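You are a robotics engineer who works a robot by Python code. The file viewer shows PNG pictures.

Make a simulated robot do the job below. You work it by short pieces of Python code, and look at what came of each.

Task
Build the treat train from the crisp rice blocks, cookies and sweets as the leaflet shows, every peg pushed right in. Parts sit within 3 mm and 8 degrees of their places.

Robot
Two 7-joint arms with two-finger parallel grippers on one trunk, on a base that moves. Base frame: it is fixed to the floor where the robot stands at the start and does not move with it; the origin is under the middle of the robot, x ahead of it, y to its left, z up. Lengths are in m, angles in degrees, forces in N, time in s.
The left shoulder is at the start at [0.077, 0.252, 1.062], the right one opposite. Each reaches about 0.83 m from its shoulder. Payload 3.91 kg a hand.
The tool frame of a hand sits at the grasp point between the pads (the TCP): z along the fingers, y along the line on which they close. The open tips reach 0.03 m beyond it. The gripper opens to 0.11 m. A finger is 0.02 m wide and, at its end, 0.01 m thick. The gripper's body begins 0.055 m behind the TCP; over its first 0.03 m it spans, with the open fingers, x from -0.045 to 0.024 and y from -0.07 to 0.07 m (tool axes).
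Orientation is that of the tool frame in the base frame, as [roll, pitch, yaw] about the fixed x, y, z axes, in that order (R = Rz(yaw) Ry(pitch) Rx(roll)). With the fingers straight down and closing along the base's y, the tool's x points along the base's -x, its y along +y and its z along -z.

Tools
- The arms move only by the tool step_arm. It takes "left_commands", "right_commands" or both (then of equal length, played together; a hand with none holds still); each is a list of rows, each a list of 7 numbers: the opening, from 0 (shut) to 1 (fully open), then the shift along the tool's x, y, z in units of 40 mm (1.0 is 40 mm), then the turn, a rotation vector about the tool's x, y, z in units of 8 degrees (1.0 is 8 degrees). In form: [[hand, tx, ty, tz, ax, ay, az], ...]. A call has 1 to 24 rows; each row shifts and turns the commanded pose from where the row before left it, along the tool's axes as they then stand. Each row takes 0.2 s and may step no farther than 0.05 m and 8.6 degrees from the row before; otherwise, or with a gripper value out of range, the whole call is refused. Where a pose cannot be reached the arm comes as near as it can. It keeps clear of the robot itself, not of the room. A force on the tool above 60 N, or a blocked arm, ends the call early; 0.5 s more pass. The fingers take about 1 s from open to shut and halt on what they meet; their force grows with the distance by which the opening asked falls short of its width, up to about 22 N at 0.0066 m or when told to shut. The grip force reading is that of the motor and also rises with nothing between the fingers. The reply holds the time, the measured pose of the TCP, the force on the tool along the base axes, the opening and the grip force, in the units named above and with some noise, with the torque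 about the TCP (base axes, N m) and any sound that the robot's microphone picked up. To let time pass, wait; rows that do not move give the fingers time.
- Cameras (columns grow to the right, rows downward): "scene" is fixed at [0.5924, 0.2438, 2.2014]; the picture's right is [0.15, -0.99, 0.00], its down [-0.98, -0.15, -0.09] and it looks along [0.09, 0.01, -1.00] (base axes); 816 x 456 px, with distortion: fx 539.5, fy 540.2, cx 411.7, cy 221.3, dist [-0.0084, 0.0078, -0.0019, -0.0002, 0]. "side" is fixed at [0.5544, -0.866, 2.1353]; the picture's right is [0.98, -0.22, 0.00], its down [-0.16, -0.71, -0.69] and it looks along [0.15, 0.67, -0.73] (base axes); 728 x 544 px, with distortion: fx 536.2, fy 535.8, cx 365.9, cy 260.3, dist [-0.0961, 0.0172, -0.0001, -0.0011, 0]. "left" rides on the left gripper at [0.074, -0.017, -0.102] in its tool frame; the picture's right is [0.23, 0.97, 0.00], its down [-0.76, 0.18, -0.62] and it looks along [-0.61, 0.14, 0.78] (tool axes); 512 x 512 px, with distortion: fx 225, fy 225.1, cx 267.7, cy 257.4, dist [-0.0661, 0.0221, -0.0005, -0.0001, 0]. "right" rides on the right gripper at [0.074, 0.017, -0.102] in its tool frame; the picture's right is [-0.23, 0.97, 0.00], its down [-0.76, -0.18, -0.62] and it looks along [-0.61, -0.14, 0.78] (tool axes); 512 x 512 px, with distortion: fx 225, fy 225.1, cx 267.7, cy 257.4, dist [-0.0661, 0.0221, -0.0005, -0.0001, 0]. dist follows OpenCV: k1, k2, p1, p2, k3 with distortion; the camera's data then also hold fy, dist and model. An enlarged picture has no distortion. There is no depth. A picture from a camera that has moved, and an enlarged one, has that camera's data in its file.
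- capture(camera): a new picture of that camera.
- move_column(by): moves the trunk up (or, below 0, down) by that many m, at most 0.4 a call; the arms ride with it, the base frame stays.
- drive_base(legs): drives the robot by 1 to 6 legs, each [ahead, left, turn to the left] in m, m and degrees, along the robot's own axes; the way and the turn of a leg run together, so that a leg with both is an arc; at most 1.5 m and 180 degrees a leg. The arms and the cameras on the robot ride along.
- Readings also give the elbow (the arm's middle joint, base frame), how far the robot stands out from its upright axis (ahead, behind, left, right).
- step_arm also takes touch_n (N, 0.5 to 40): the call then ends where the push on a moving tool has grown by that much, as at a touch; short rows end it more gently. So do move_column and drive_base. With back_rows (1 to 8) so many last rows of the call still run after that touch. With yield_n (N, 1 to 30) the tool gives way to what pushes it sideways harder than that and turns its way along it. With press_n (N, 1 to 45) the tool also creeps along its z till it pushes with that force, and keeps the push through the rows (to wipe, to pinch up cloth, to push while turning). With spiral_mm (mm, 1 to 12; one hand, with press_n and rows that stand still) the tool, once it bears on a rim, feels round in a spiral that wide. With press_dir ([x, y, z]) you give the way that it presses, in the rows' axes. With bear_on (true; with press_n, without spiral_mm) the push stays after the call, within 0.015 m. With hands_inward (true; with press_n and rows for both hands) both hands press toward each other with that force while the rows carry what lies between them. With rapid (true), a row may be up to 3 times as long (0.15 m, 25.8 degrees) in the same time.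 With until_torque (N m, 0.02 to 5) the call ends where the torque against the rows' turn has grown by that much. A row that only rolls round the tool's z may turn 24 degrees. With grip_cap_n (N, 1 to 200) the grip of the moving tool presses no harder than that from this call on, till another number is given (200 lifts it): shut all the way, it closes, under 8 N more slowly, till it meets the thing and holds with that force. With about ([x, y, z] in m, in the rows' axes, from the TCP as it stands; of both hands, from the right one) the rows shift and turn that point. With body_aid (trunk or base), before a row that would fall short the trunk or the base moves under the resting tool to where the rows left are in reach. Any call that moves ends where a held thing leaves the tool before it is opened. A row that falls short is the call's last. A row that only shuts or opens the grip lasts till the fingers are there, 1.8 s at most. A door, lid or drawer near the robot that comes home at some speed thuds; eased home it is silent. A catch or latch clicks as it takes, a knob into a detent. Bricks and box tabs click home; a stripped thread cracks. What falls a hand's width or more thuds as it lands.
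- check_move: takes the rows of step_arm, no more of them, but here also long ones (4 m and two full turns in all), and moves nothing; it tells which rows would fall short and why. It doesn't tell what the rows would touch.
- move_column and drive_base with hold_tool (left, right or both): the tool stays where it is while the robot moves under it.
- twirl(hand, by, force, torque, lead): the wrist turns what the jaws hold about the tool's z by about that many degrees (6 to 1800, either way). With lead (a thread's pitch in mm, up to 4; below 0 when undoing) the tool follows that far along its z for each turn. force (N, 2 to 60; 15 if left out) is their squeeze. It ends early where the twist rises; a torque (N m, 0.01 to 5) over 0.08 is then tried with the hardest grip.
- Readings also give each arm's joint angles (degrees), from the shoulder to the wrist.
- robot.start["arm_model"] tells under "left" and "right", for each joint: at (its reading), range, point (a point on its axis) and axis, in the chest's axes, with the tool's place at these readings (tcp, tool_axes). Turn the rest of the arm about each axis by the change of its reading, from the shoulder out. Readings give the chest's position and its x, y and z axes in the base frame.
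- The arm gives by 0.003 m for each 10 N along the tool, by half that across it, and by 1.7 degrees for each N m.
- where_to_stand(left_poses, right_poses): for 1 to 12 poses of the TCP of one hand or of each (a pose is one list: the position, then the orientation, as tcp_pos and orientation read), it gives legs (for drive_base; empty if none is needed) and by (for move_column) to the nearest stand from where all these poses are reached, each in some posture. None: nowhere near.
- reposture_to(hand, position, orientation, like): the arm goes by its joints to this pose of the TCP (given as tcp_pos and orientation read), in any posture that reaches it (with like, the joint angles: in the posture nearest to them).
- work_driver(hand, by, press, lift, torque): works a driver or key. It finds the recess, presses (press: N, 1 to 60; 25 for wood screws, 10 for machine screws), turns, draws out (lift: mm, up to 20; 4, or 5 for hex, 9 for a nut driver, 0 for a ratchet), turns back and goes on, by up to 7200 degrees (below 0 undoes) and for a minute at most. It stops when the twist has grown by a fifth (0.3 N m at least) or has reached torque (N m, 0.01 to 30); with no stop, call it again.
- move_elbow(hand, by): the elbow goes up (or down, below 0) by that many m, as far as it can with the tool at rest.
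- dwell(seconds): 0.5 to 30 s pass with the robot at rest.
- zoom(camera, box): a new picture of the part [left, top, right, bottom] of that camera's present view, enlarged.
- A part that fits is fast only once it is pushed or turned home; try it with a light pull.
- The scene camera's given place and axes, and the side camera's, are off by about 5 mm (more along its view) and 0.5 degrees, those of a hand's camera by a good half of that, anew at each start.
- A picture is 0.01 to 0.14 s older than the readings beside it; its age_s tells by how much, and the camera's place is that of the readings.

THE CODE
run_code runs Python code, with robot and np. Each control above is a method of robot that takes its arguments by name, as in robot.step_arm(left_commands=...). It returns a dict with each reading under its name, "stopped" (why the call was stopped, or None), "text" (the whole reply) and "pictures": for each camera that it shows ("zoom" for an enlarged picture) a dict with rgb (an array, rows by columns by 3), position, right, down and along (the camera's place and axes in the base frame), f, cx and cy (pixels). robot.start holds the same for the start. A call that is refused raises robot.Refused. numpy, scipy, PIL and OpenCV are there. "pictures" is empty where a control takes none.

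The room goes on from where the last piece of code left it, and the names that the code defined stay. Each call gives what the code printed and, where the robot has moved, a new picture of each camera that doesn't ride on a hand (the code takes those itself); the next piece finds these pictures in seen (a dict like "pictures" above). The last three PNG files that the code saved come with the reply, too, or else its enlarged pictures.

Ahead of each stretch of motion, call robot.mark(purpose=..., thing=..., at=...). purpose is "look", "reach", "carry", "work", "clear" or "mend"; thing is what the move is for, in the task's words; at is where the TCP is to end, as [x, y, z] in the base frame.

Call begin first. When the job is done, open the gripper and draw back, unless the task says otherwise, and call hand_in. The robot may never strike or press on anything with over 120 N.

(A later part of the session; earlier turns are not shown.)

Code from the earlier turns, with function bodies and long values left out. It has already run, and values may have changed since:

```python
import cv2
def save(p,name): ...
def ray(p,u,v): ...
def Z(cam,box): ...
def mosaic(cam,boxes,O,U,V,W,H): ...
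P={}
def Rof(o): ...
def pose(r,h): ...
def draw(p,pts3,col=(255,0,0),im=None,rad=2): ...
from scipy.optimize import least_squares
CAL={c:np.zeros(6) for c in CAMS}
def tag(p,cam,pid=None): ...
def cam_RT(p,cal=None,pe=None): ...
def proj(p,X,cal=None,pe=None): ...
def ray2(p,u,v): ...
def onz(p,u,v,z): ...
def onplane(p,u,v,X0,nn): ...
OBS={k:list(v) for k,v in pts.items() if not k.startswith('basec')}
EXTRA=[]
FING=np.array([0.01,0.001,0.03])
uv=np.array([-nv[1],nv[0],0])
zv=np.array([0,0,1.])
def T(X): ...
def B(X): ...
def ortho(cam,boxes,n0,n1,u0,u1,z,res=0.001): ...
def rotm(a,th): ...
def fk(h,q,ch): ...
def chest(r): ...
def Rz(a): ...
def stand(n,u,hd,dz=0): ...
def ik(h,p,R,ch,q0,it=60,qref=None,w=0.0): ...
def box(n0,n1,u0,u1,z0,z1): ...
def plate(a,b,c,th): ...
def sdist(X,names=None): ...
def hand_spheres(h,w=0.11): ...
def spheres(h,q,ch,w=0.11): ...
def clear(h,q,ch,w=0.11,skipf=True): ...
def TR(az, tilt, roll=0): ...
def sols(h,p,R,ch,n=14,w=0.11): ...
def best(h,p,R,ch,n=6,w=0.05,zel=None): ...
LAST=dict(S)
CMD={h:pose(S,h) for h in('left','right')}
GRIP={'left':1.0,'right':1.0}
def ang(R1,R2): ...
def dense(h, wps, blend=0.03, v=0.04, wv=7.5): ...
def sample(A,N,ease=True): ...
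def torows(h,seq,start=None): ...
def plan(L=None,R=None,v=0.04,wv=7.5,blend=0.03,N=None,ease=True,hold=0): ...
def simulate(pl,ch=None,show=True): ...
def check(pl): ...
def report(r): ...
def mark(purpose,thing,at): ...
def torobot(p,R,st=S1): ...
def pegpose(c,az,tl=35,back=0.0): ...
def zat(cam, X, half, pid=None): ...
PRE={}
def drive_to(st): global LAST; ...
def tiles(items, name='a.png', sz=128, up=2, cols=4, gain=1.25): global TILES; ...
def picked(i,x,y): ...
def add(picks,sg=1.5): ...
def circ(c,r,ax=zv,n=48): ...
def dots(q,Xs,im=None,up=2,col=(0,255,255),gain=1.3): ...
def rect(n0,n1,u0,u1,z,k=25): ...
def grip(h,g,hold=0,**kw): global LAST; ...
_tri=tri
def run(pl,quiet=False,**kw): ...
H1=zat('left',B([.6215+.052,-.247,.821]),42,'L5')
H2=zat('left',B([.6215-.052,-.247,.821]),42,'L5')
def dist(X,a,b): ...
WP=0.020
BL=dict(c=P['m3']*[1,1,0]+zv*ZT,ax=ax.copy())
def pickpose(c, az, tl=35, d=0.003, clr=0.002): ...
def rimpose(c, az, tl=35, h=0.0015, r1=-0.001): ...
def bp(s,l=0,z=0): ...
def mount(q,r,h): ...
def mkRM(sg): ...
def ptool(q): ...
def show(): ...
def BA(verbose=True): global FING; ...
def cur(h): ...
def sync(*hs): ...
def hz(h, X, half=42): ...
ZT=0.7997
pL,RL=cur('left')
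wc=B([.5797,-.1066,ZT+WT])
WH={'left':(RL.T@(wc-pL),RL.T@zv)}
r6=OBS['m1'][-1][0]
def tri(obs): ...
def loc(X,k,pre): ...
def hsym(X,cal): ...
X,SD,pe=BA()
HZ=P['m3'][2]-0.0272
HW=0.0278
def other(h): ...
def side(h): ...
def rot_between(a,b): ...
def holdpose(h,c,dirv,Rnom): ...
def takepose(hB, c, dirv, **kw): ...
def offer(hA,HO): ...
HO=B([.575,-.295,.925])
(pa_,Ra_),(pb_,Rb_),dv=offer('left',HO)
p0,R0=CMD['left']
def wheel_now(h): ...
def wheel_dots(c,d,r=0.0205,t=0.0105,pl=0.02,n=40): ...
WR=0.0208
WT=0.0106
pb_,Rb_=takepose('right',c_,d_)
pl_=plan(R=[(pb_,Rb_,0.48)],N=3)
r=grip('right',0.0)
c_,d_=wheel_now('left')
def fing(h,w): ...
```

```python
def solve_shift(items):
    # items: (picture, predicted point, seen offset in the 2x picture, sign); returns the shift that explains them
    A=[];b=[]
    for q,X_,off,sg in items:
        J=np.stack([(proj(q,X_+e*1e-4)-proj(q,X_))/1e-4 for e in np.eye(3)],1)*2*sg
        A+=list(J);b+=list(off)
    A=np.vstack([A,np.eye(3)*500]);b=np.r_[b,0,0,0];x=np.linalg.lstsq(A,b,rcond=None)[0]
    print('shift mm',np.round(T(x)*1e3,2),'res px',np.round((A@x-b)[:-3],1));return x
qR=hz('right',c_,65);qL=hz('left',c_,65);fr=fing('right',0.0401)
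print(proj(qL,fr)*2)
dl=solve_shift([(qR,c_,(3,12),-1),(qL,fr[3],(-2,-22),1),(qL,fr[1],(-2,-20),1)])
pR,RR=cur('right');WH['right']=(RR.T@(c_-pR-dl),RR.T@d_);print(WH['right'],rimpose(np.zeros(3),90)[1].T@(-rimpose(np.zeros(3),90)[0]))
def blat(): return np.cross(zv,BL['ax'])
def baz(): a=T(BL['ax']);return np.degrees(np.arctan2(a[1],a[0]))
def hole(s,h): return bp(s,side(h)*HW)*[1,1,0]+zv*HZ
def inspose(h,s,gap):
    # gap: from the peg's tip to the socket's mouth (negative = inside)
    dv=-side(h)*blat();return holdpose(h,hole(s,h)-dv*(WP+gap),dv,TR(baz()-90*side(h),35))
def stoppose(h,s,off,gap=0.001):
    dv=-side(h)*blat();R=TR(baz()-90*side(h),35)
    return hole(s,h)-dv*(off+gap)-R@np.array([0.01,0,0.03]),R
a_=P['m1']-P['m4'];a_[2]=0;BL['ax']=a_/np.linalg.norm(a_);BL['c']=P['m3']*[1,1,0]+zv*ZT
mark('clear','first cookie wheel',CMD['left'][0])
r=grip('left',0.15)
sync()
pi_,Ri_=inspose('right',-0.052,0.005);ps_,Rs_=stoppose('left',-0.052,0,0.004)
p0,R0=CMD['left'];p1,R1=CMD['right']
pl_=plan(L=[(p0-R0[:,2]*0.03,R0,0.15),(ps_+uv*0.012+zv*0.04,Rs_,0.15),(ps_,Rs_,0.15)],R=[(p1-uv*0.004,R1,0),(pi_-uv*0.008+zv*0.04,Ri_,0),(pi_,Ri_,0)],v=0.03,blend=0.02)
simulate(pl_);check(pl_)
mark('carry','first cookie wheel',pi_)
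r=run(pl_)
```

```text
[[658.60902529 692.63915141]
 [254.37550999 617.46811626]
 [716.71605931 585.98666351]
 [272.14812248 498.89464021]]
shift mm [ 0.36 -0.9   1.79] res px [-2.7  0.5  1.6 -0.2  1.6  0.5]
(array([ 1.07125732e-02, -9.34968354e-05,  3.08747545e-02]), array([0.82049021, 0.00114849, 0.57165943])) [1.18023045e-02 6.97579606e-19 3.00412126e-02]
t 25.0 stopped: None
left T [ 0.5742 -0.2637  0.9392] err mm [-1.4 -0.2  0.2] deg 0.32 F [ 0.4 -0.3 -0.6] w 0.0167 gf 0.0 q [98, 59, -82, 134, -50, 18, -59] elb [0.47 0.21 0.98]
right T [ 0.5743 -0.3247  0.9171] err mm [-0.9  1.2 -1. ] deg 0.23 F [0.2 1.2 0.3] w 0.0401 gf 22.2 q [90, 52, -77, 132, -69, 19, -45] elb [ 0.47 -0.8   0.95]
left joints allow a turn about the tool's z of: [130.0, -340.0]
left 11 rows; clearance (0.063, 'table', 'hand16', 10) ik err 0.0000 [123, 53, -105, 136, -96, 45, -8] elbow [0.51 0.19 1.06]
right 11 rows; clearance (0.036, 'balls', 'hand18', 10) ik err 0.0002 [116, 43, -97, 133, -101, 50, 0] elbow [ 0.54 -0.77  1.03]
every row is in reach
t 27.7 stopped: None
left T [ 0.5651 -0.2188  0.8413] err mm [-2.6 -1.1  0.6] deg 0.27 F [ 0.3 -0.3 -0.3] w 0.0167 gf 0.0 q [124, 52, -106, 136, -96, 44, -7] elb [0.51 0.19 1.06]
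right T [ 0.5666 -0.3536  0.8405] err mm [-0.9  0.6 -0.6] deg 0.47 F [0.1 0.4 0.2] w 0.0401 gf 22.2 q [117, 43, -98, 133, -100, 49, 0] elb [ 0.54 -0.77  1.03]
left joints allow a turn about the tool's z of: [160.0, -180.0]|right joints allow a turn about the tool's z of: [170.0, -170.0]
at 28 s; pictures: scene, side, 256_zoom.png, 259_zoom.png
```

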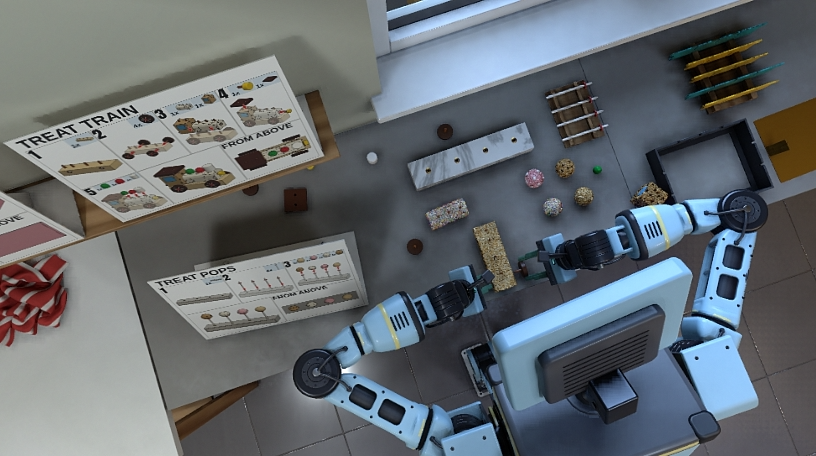

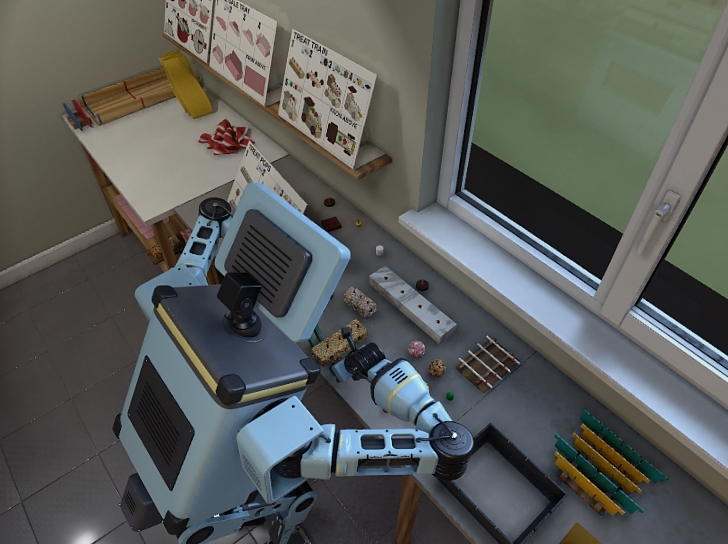

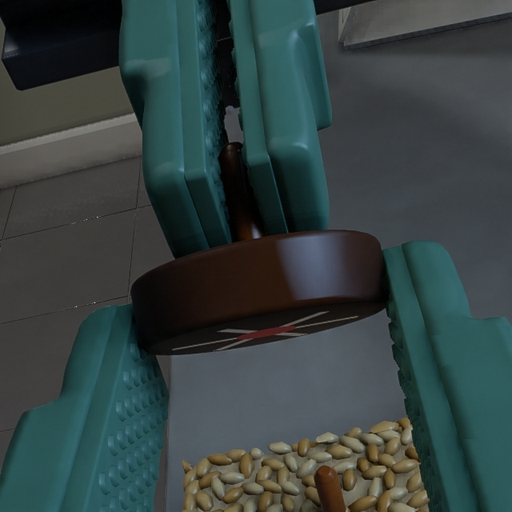

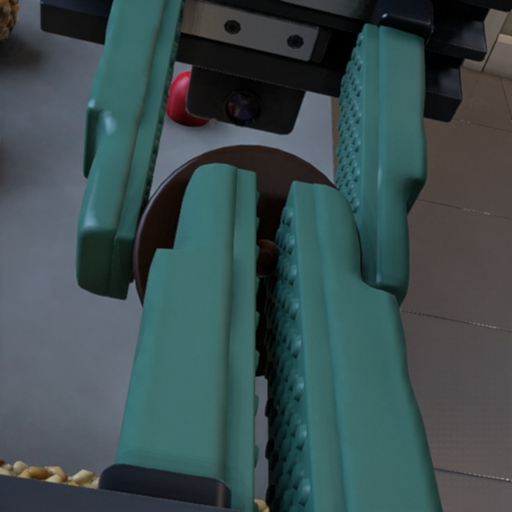

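```python
PEGS=[0.0702,0.0442,0,-0.0442]
def pegtips(): return np.array([bp(s)*[1,1,0]+zv*(HZ+0.0272) for s in PEGS])
def look_ins(h,s,half=62):
    c_,d_=wheel_now(h);hl=hole(s,h);lt=blat()
    Xs=np.vstack([wheel_dots(c_,d_,WR,WT),circ(hl,0.0068,lt,16),circ(hole(s,other(h)),0.0068,lt,16)]+[circ(p,0.0015,zv,6) for p in pegtips()])
    qB=hz(h,hl-d_*0.003+zv*0.005,half);qA=hz(other(h),bp(s,side(h)*0.008,0.03),half+14)
    save(dots(qB,Xs,gain=1.4),'a.png');save(dots(qA,Xs,gain=1.4),'b.png')
    print('tip - hole',np.round(T(c_+d_*WP-hl)*1e3,1),'dir',np.round(T(d_),4));return qB,qA,c_,d_
qB,qA,c_,d_=look_ins('right',-0.052)
```

```text
tip - hole [-0.5 -4.6 -0.1] dir [-4.e-04  1.e+00  8.e-03]
at 28 s; pictures: a.png, b.png
```

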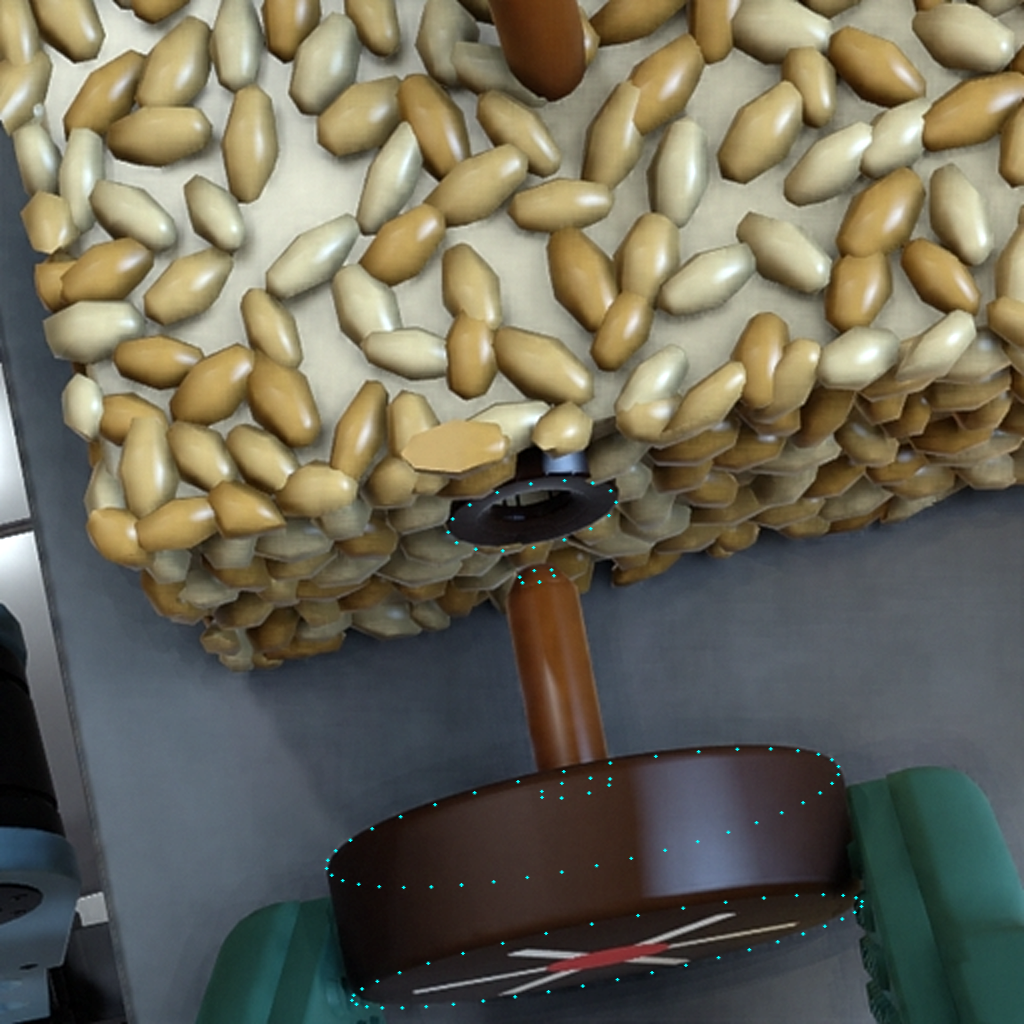

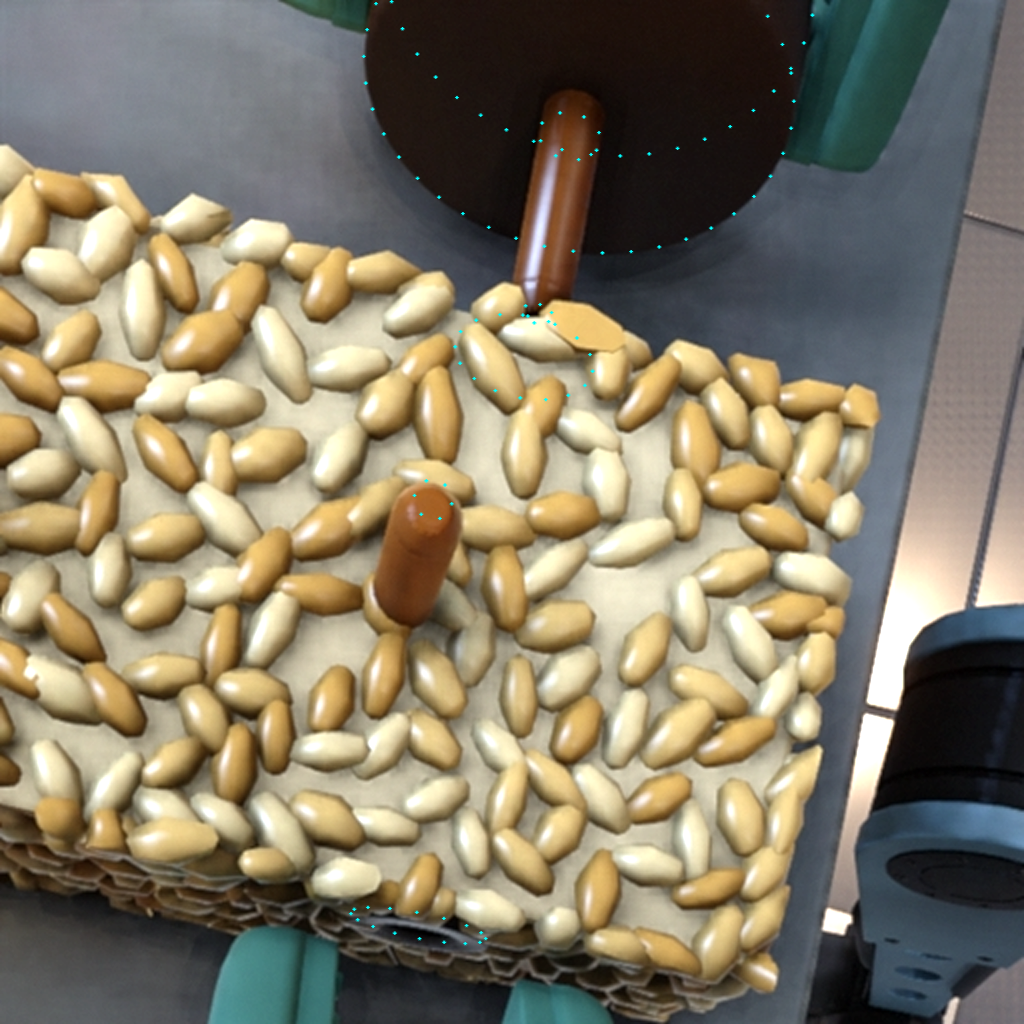

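```python
dl=solve_shift([(qB,c_+d_*WP,(-2,4),1),(qA,c_+d_*0.01,(4,-8),1)])
sync()
pi0,Ri_=inspose('right',-0.052,0.001);pi1,_=inspose('right',-0.052,-0.008)
ps_,Rs_=stoppose('left',-0.052,0,0.0012)
mark('work','first cookie wheel',inspose('right',-0.052,-WP)[0])
r=run(plan(L=[(ps_,Rs_,0.15)],R=[(pi0-dl,Ri_,0)],N=2))
c_,d_=wheel_now('right');print('tip-hole',T(c_+dl+d_*WP-hole(-0.052,'right'))*1e3)
r=run(plan(R=[(pi1-dl,Ri_,0)],N=5,ease=False),touch_n=6)
qB,qA,c_,d_=look_ins('right',-0.052)
```

```text
shift mm [-0.17 -0.45  0.55] res px [-0.1  0.  -0.2 -0. ]
t 28.6 stopped: None
left T [ 0.5673 -0.219   0.8398] err mm [-0.4  1.5 -0.9] deg 0.27 F [ 1.  -0.2  0.4] w 0.0167 gf 0.1 q [125, 52, -107, 136, -95, 44, -7] elb [0.51 0.18 1.06]
right T [ 0.5682 -0.3503  0.8415] err mm [ 0.5 -0.6  1. ] deg 0.32 F [0.3 0.1 0.6] w 0.0401 gf 22.3 q [117, 42, -97, 132, -100, 50, 0] elb [ 0.54 -0.76  1.03]
left joints allow a turn about the tool's z of: [160.0, -180.0]|right joints allow a turn about the tool's z of: [170.0, -240.0]
tip-hole [ 0.24688199 -1.58555371  0.73424358]
t 29.9 stopped: None
left T [ 0.5676 -0.2189  0.8397] err mm [-0.1  1.7 -1. ] deg 0.27 F [-0.2 -0.7  0.6] w 0.0167 gf 0.0 q [125, 52, -107, 136, -95, 44, -7] elb [0.51 0.18 1.06]
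right T [ 0.567  -0.3414  0.8417] err mm [-0.7 -0.7  1.2] deg 0.32 F [ 0.2  0.1 -0.7] w 0.0401 gf 21.9 q [117, 40, -97, 132, -101, 50, 2] elb [ 0.55 -0.76  1.03]
right joints allow a turn about the tool's z of: [170.0, -180.0]
tip - hole [-0.7  7.6 -0.1] dir [-6.0e-04  1.0e+00 -1.3e-03]
at 30 s; pictures: scene, side, a.png, b.png
```

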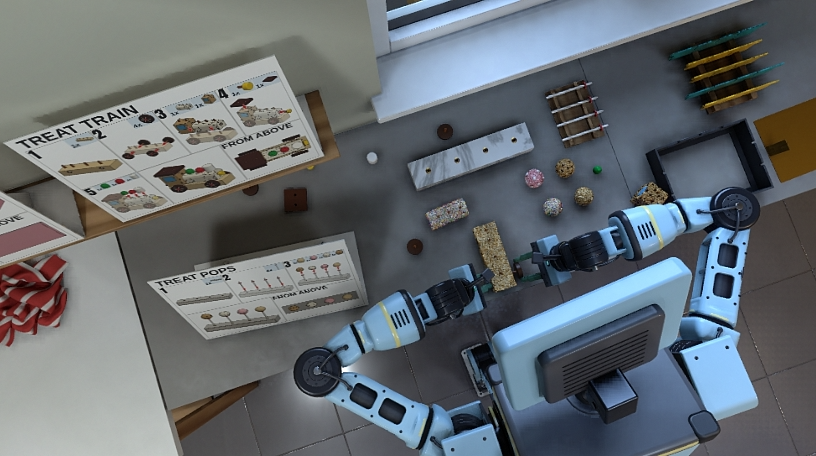

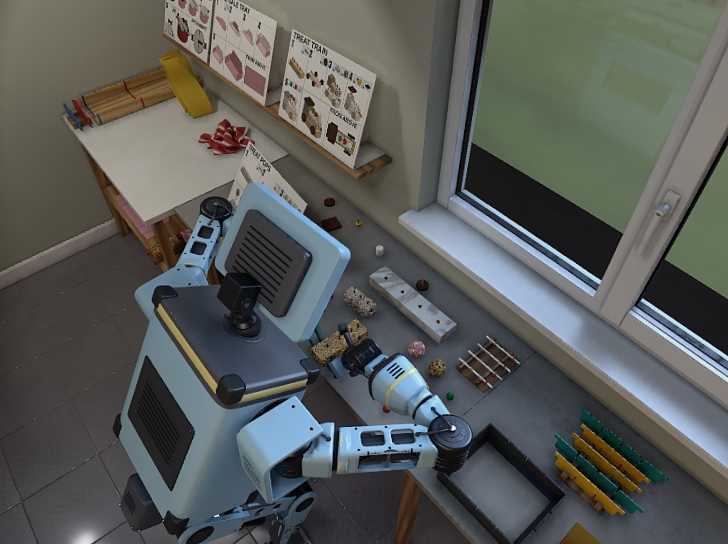

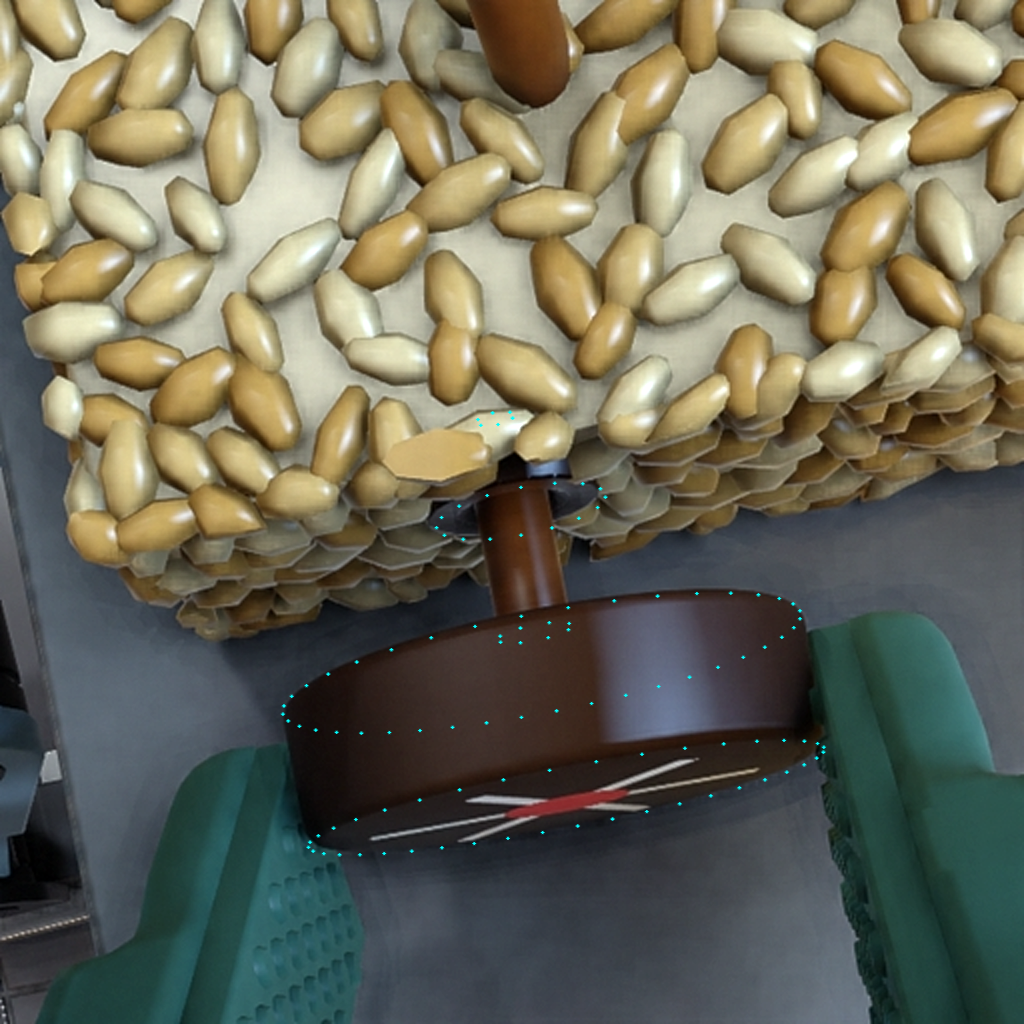

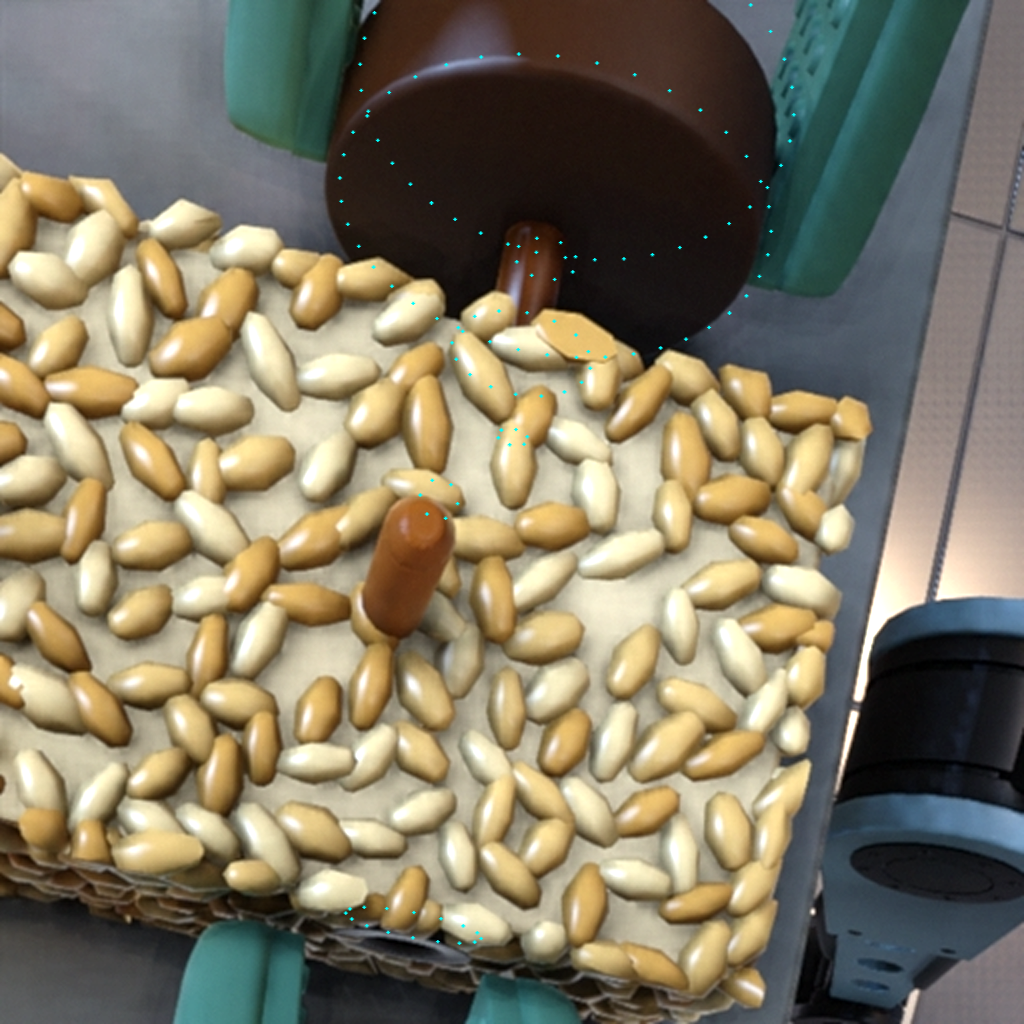

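```python
def press(h,dir_base,n,rows=8,**kw):
    global LAST
    p,R=cur(h);d=R.T@dir_base
    r=robot.step_arm(**{h+'_commands':[[GRIP[h],0,0,0,0,0,0]]*rows},press_n=n,press_dir=[float(x) for x in d],**kw);LAST=r
    CMD[h]=cur(h);report(r);print('moved mm',np.round(T(CMD[h][0]-p)*1e3,1));return r
r=press('right',blat(),12,rows=8)
qB,qA,c_,d_=look_ins('right',-0.052)
```

```text
t 31.7 stopped: None
left T [ 0.568  -0.2175  0.8409] err mm [0.3 3.  0.2] deg 0.91 F [-0.6  8.3  0.1] w 0.0167 gf 0.1 q [125, 52, -107, 136, -95, 44, -7] elb [0.52 0.18 1.06]
right T [ 0.5673 -0.3265  0.8407] err mm [-0.6 -0.4 -0.2] deg 0.12 F [ -0.  -10.2   0.7] w 0.0401 gf 22.1 q [117, 37, -97, 131, -103, 51, 5] elb [ 0.56 -0.74  1.03]
right joints allow a turn about the tool's z of: [170.0, -260.0]
moved mm [ 0.9 15.4 -0.1]
tip - hole [ 0.4 22.8 -0.8] dir [ 6.000e-04  9.999e-01 -1.390e-02]
at 32 s; pictures: scene, side, a.png, b.png
```

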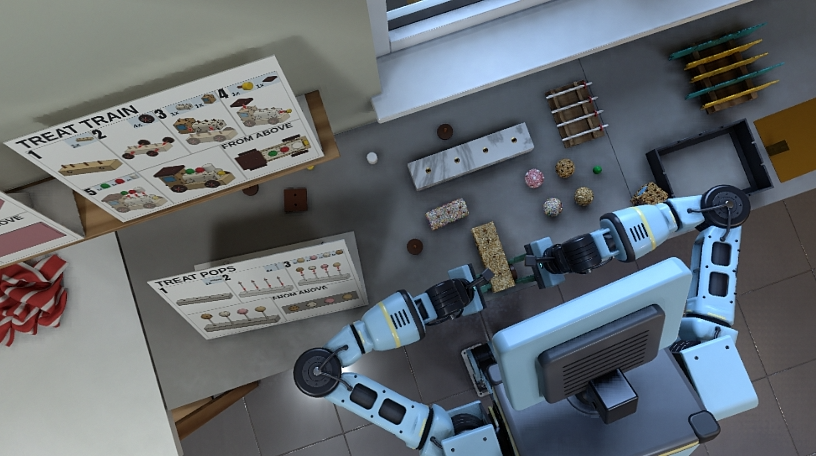

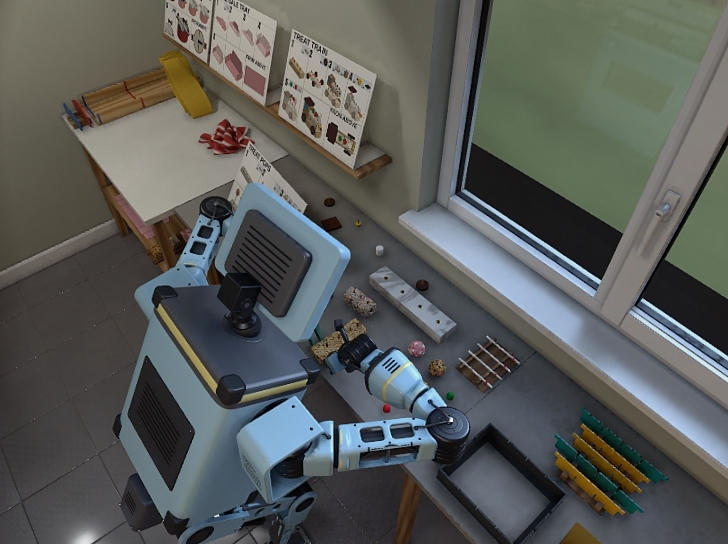

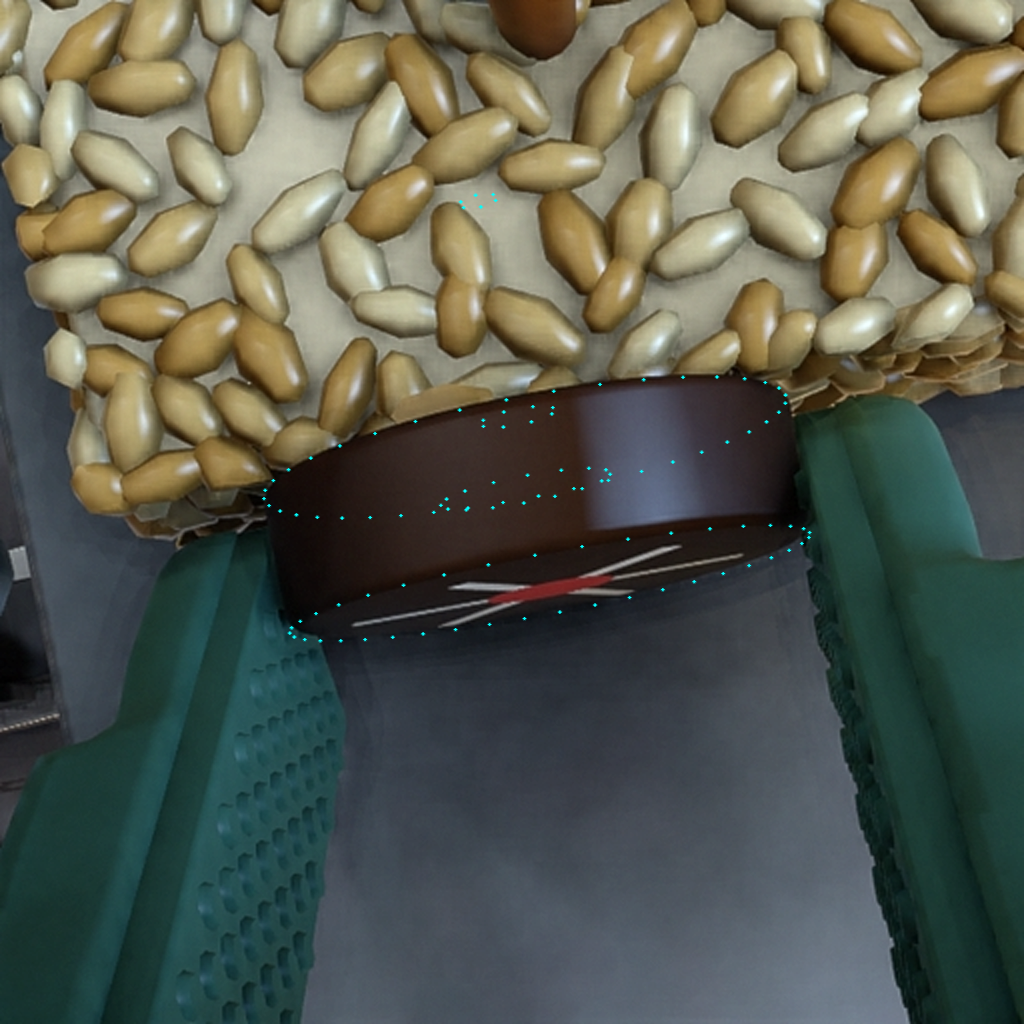

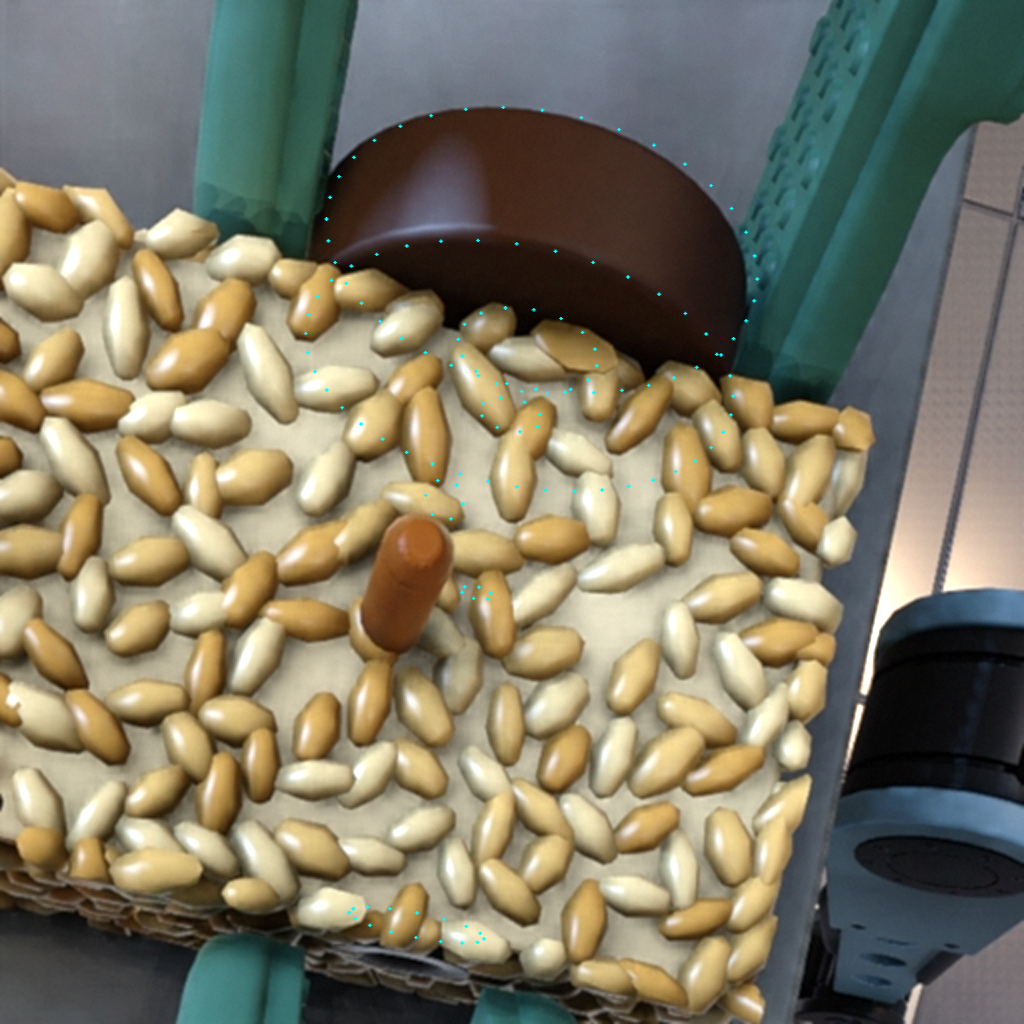

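```python
def pegviews(h,idx=(0,1,2,3),extra=[],name='a.png',shift=np.zeros(3)):
    pt=pegtips()+shift;it=[('peg%d'%i,hz(h,pt[i]),pt[i]) for i in idx]+extra;tiles(it,name,sz=170,up=1.5 if False else 2,cols=3,gain=1.3)
pt=pegtips()+uv*0.003
it=[('R peg%d'%i,hz('right',pt[i]),pt[i]) for i in(1,2,3)]+[('L peg%d'%i,hz('left',pt[i]),pt[i]) for i in(1,2,3)]
tiles(it,'a.png',sz=160,up=2,cols=3)
q=hz('right',c_,48);save(dots(q,wheel_dots(c_,d_,WR,WT),gain=1.7),'b.png')
```

```text
at 32 s; pictures: a.png, b.png
```

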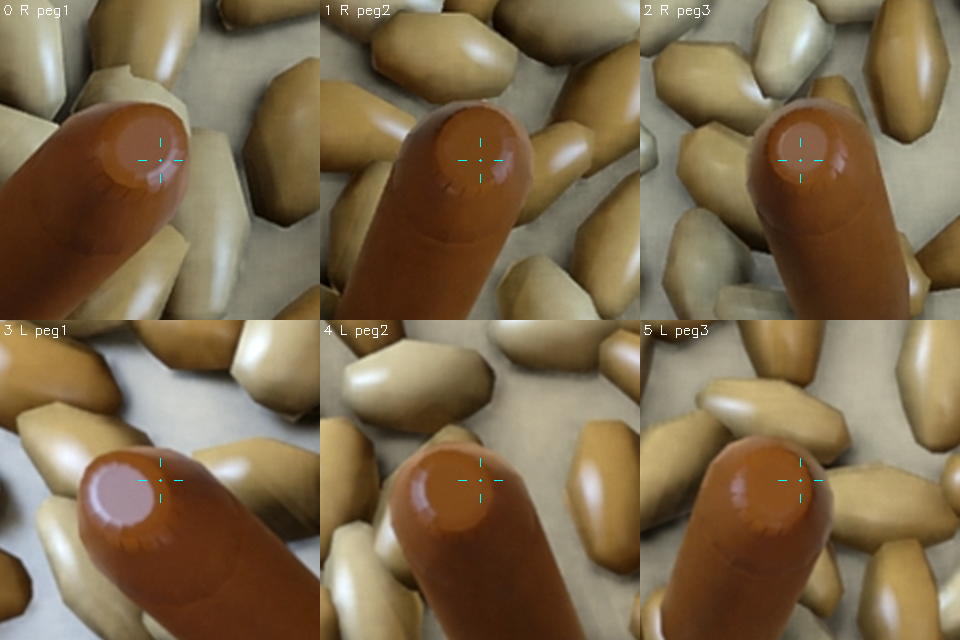

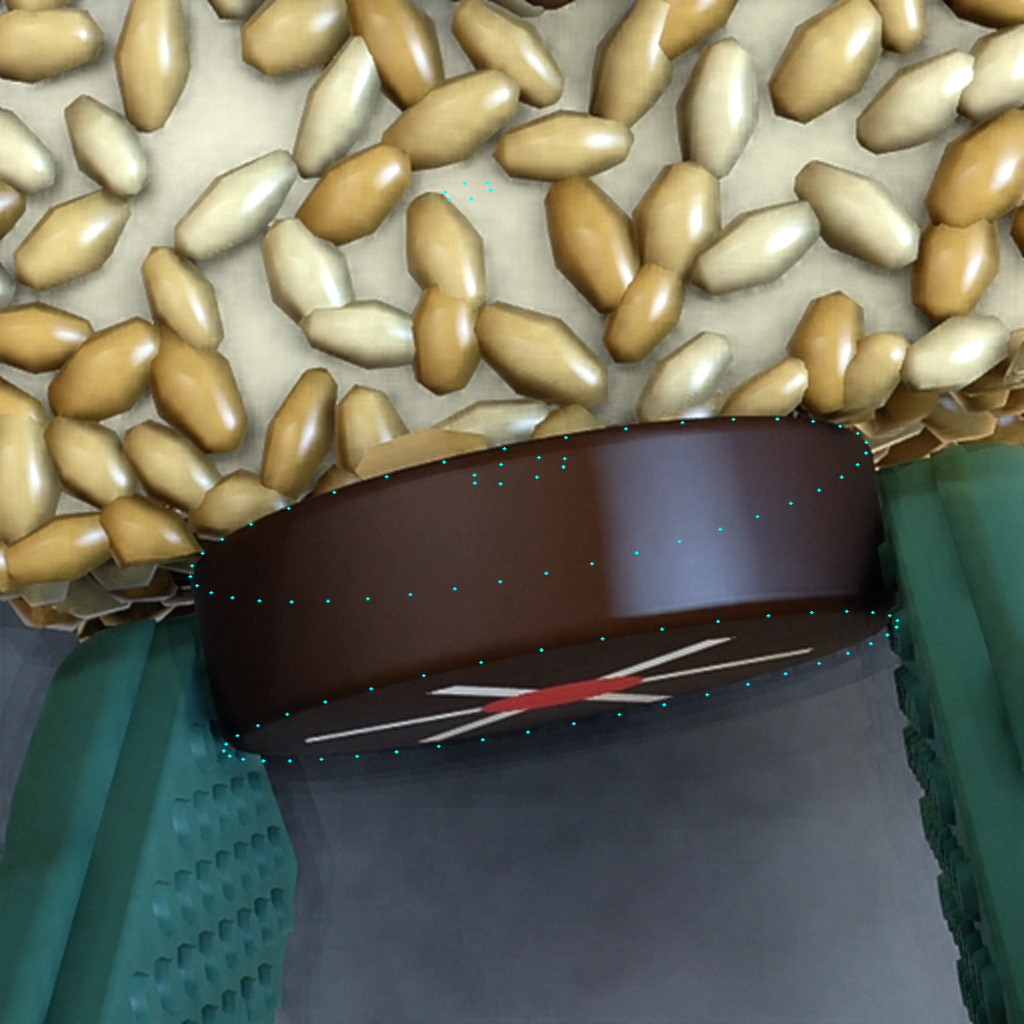

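```python
def fitblock(picks,ss,z=None):
    # picks: {tile:(x,y)}, ss: their places along the block; fits centre (with height unless z is given) and yaw
    ob=[picked(i,*xy) for i,xy in picks.items()]
    def f(x):
        a=B([np.cos(x[3]),np.sin(x[3]),0]);c=B([x[0],x[1],x[2] if z is None else z])
        return np.concatenate([proj(o[0],c+a*s)-o[1:] for o,s in zip(ob,ss)]+[[(x[2]-0.849)/0.003]])
    s=least_squares(f,[.62,-.275,.849,0],x_scale=1e-3);x=s.x
    print('block',np.round(x[:3],4),'yaw %.2f'%np.degrees(x[3]),'res',np.round(s.fun,1))
    return B([x[0],x[1],x[2] if z is None else z]),B([np.cos(x[3]),np.sin(x[3]),0])
for z in(None,c_[2]+0.0272):
    cb,ab=fitblock({0:(146,147),1:(474,142),2:(802,146)},PEGS[1:],z)
    print('wheel face in block frame',np.round(np.array([(c_-cb)@ab,(c_-cb)@np.cross(zv,ab),(c_-cb)[2]])*1e3,1))
cbL,abL=fitblock({3:(125,494),4:(456,492),5:(778,485)},PEGS[1:])
```

```text
block [ 0.6197 -0.271   0.8482] yaw -0.10 res [-0.1 -0.7  0.3  1.6 -0.2 -0.8 -0.3]
wheel face in block frame [-51.8 -29.  -26.9]
block [ 0.6196 -0.2712  0.849 ] yaw -0.12 res [ 1.4 -0.9  0.1  1.6 -1.8 -0.5  0. ]
wheel face in block frame [-51.6 -28.9 -27.2]
block [ 0.6204 -0.2712  0.8494] yaw 0.13 res [ 0.5  0.4 -1.2 -0.9  0.7  0.5  0.1]
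at 32 s; pictures: none, as the robot has not moved
```

```python
r=press('right',blat(),22,rows=6);print(r['text'].split('\n')[-3:])
c_,d_=wheel_now('right')
pt=pegtips()+uv*0.006
it=[('R peg%d'%i,hz('right',pt[i]),pt[i]) for i in(1,2,3)]
tiles(it,'a.png',sz=160,up=2,cols=3)
q=hz('right',c_,48);save(dots(q,wheel_dots(c_,d_,WR,WT),gain=1.7),'b.png')
# leaflet's top view, rectified with the calibrated camera
O=P['lf1'];U=P['lf2']-P['lf1'];V=P['lf4']-P['lf1'];V=V-U*(V@U)/(U@U);print(np.linalg.norm(U),np.linalg.norm(V))
U/=np.linalg.norm(U);V/=np.linalg.norm(V)
uu,vv=np.meshgrid(0.25+np.arange(1600)*1e-4,0.19+np.arange(900)*1e-4);Xl=O+uu[...,None]*U+vv[...,None]*V
ql_=zat('scene',Xl[450,800],36);m=proj(ql_,Xl).astype(np.float32);save(cv2.remap(ql_['rgb'],m[...,0],m[...,1],cv2.INTER_CUBIC),'c.png')
```

```text
t 33.2 stopped: None
left T [ 0.5687 -0.2138  0.84  ] err mm [ 1.   6.7 -0.7] deg 1.38 F [-0.4 17.7  0.9] w 0.0167 gf 0.0 q [126, 52, -107, 136, -95, 45, -7] elb [0.51 0.19 1.06]
right T [ 0.5702 -0.3228  0.8413] err mm [ 0.9 -0.5  0.2] deg 0.05 F [ -0.6 -18.7  -0.1] w 0.0401 gf 21.6 q [117, 36, -96, 130, -103, 52, 6] elb [ 0.57 -0.73  1.03]
right joints allow a turn about the tool's z of: [170.0, -260.0]
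moved mm [1.4 3.8 0.2]
['stands out: [0.437, 0.312, 0.567, 0.488]', 'chest position: [0.376, -0.1512, 1.0718]', 'chest axes: [[0.7532, 0.3822, -0.5353], [-0.4525, 0.8917, 0.0], [0.4774, 0.2423, 0.8446]]']
0.4173591352426653 0.2966901109654265
at 33 s; pictures: scene, side, a.png, b.png, c.png
```

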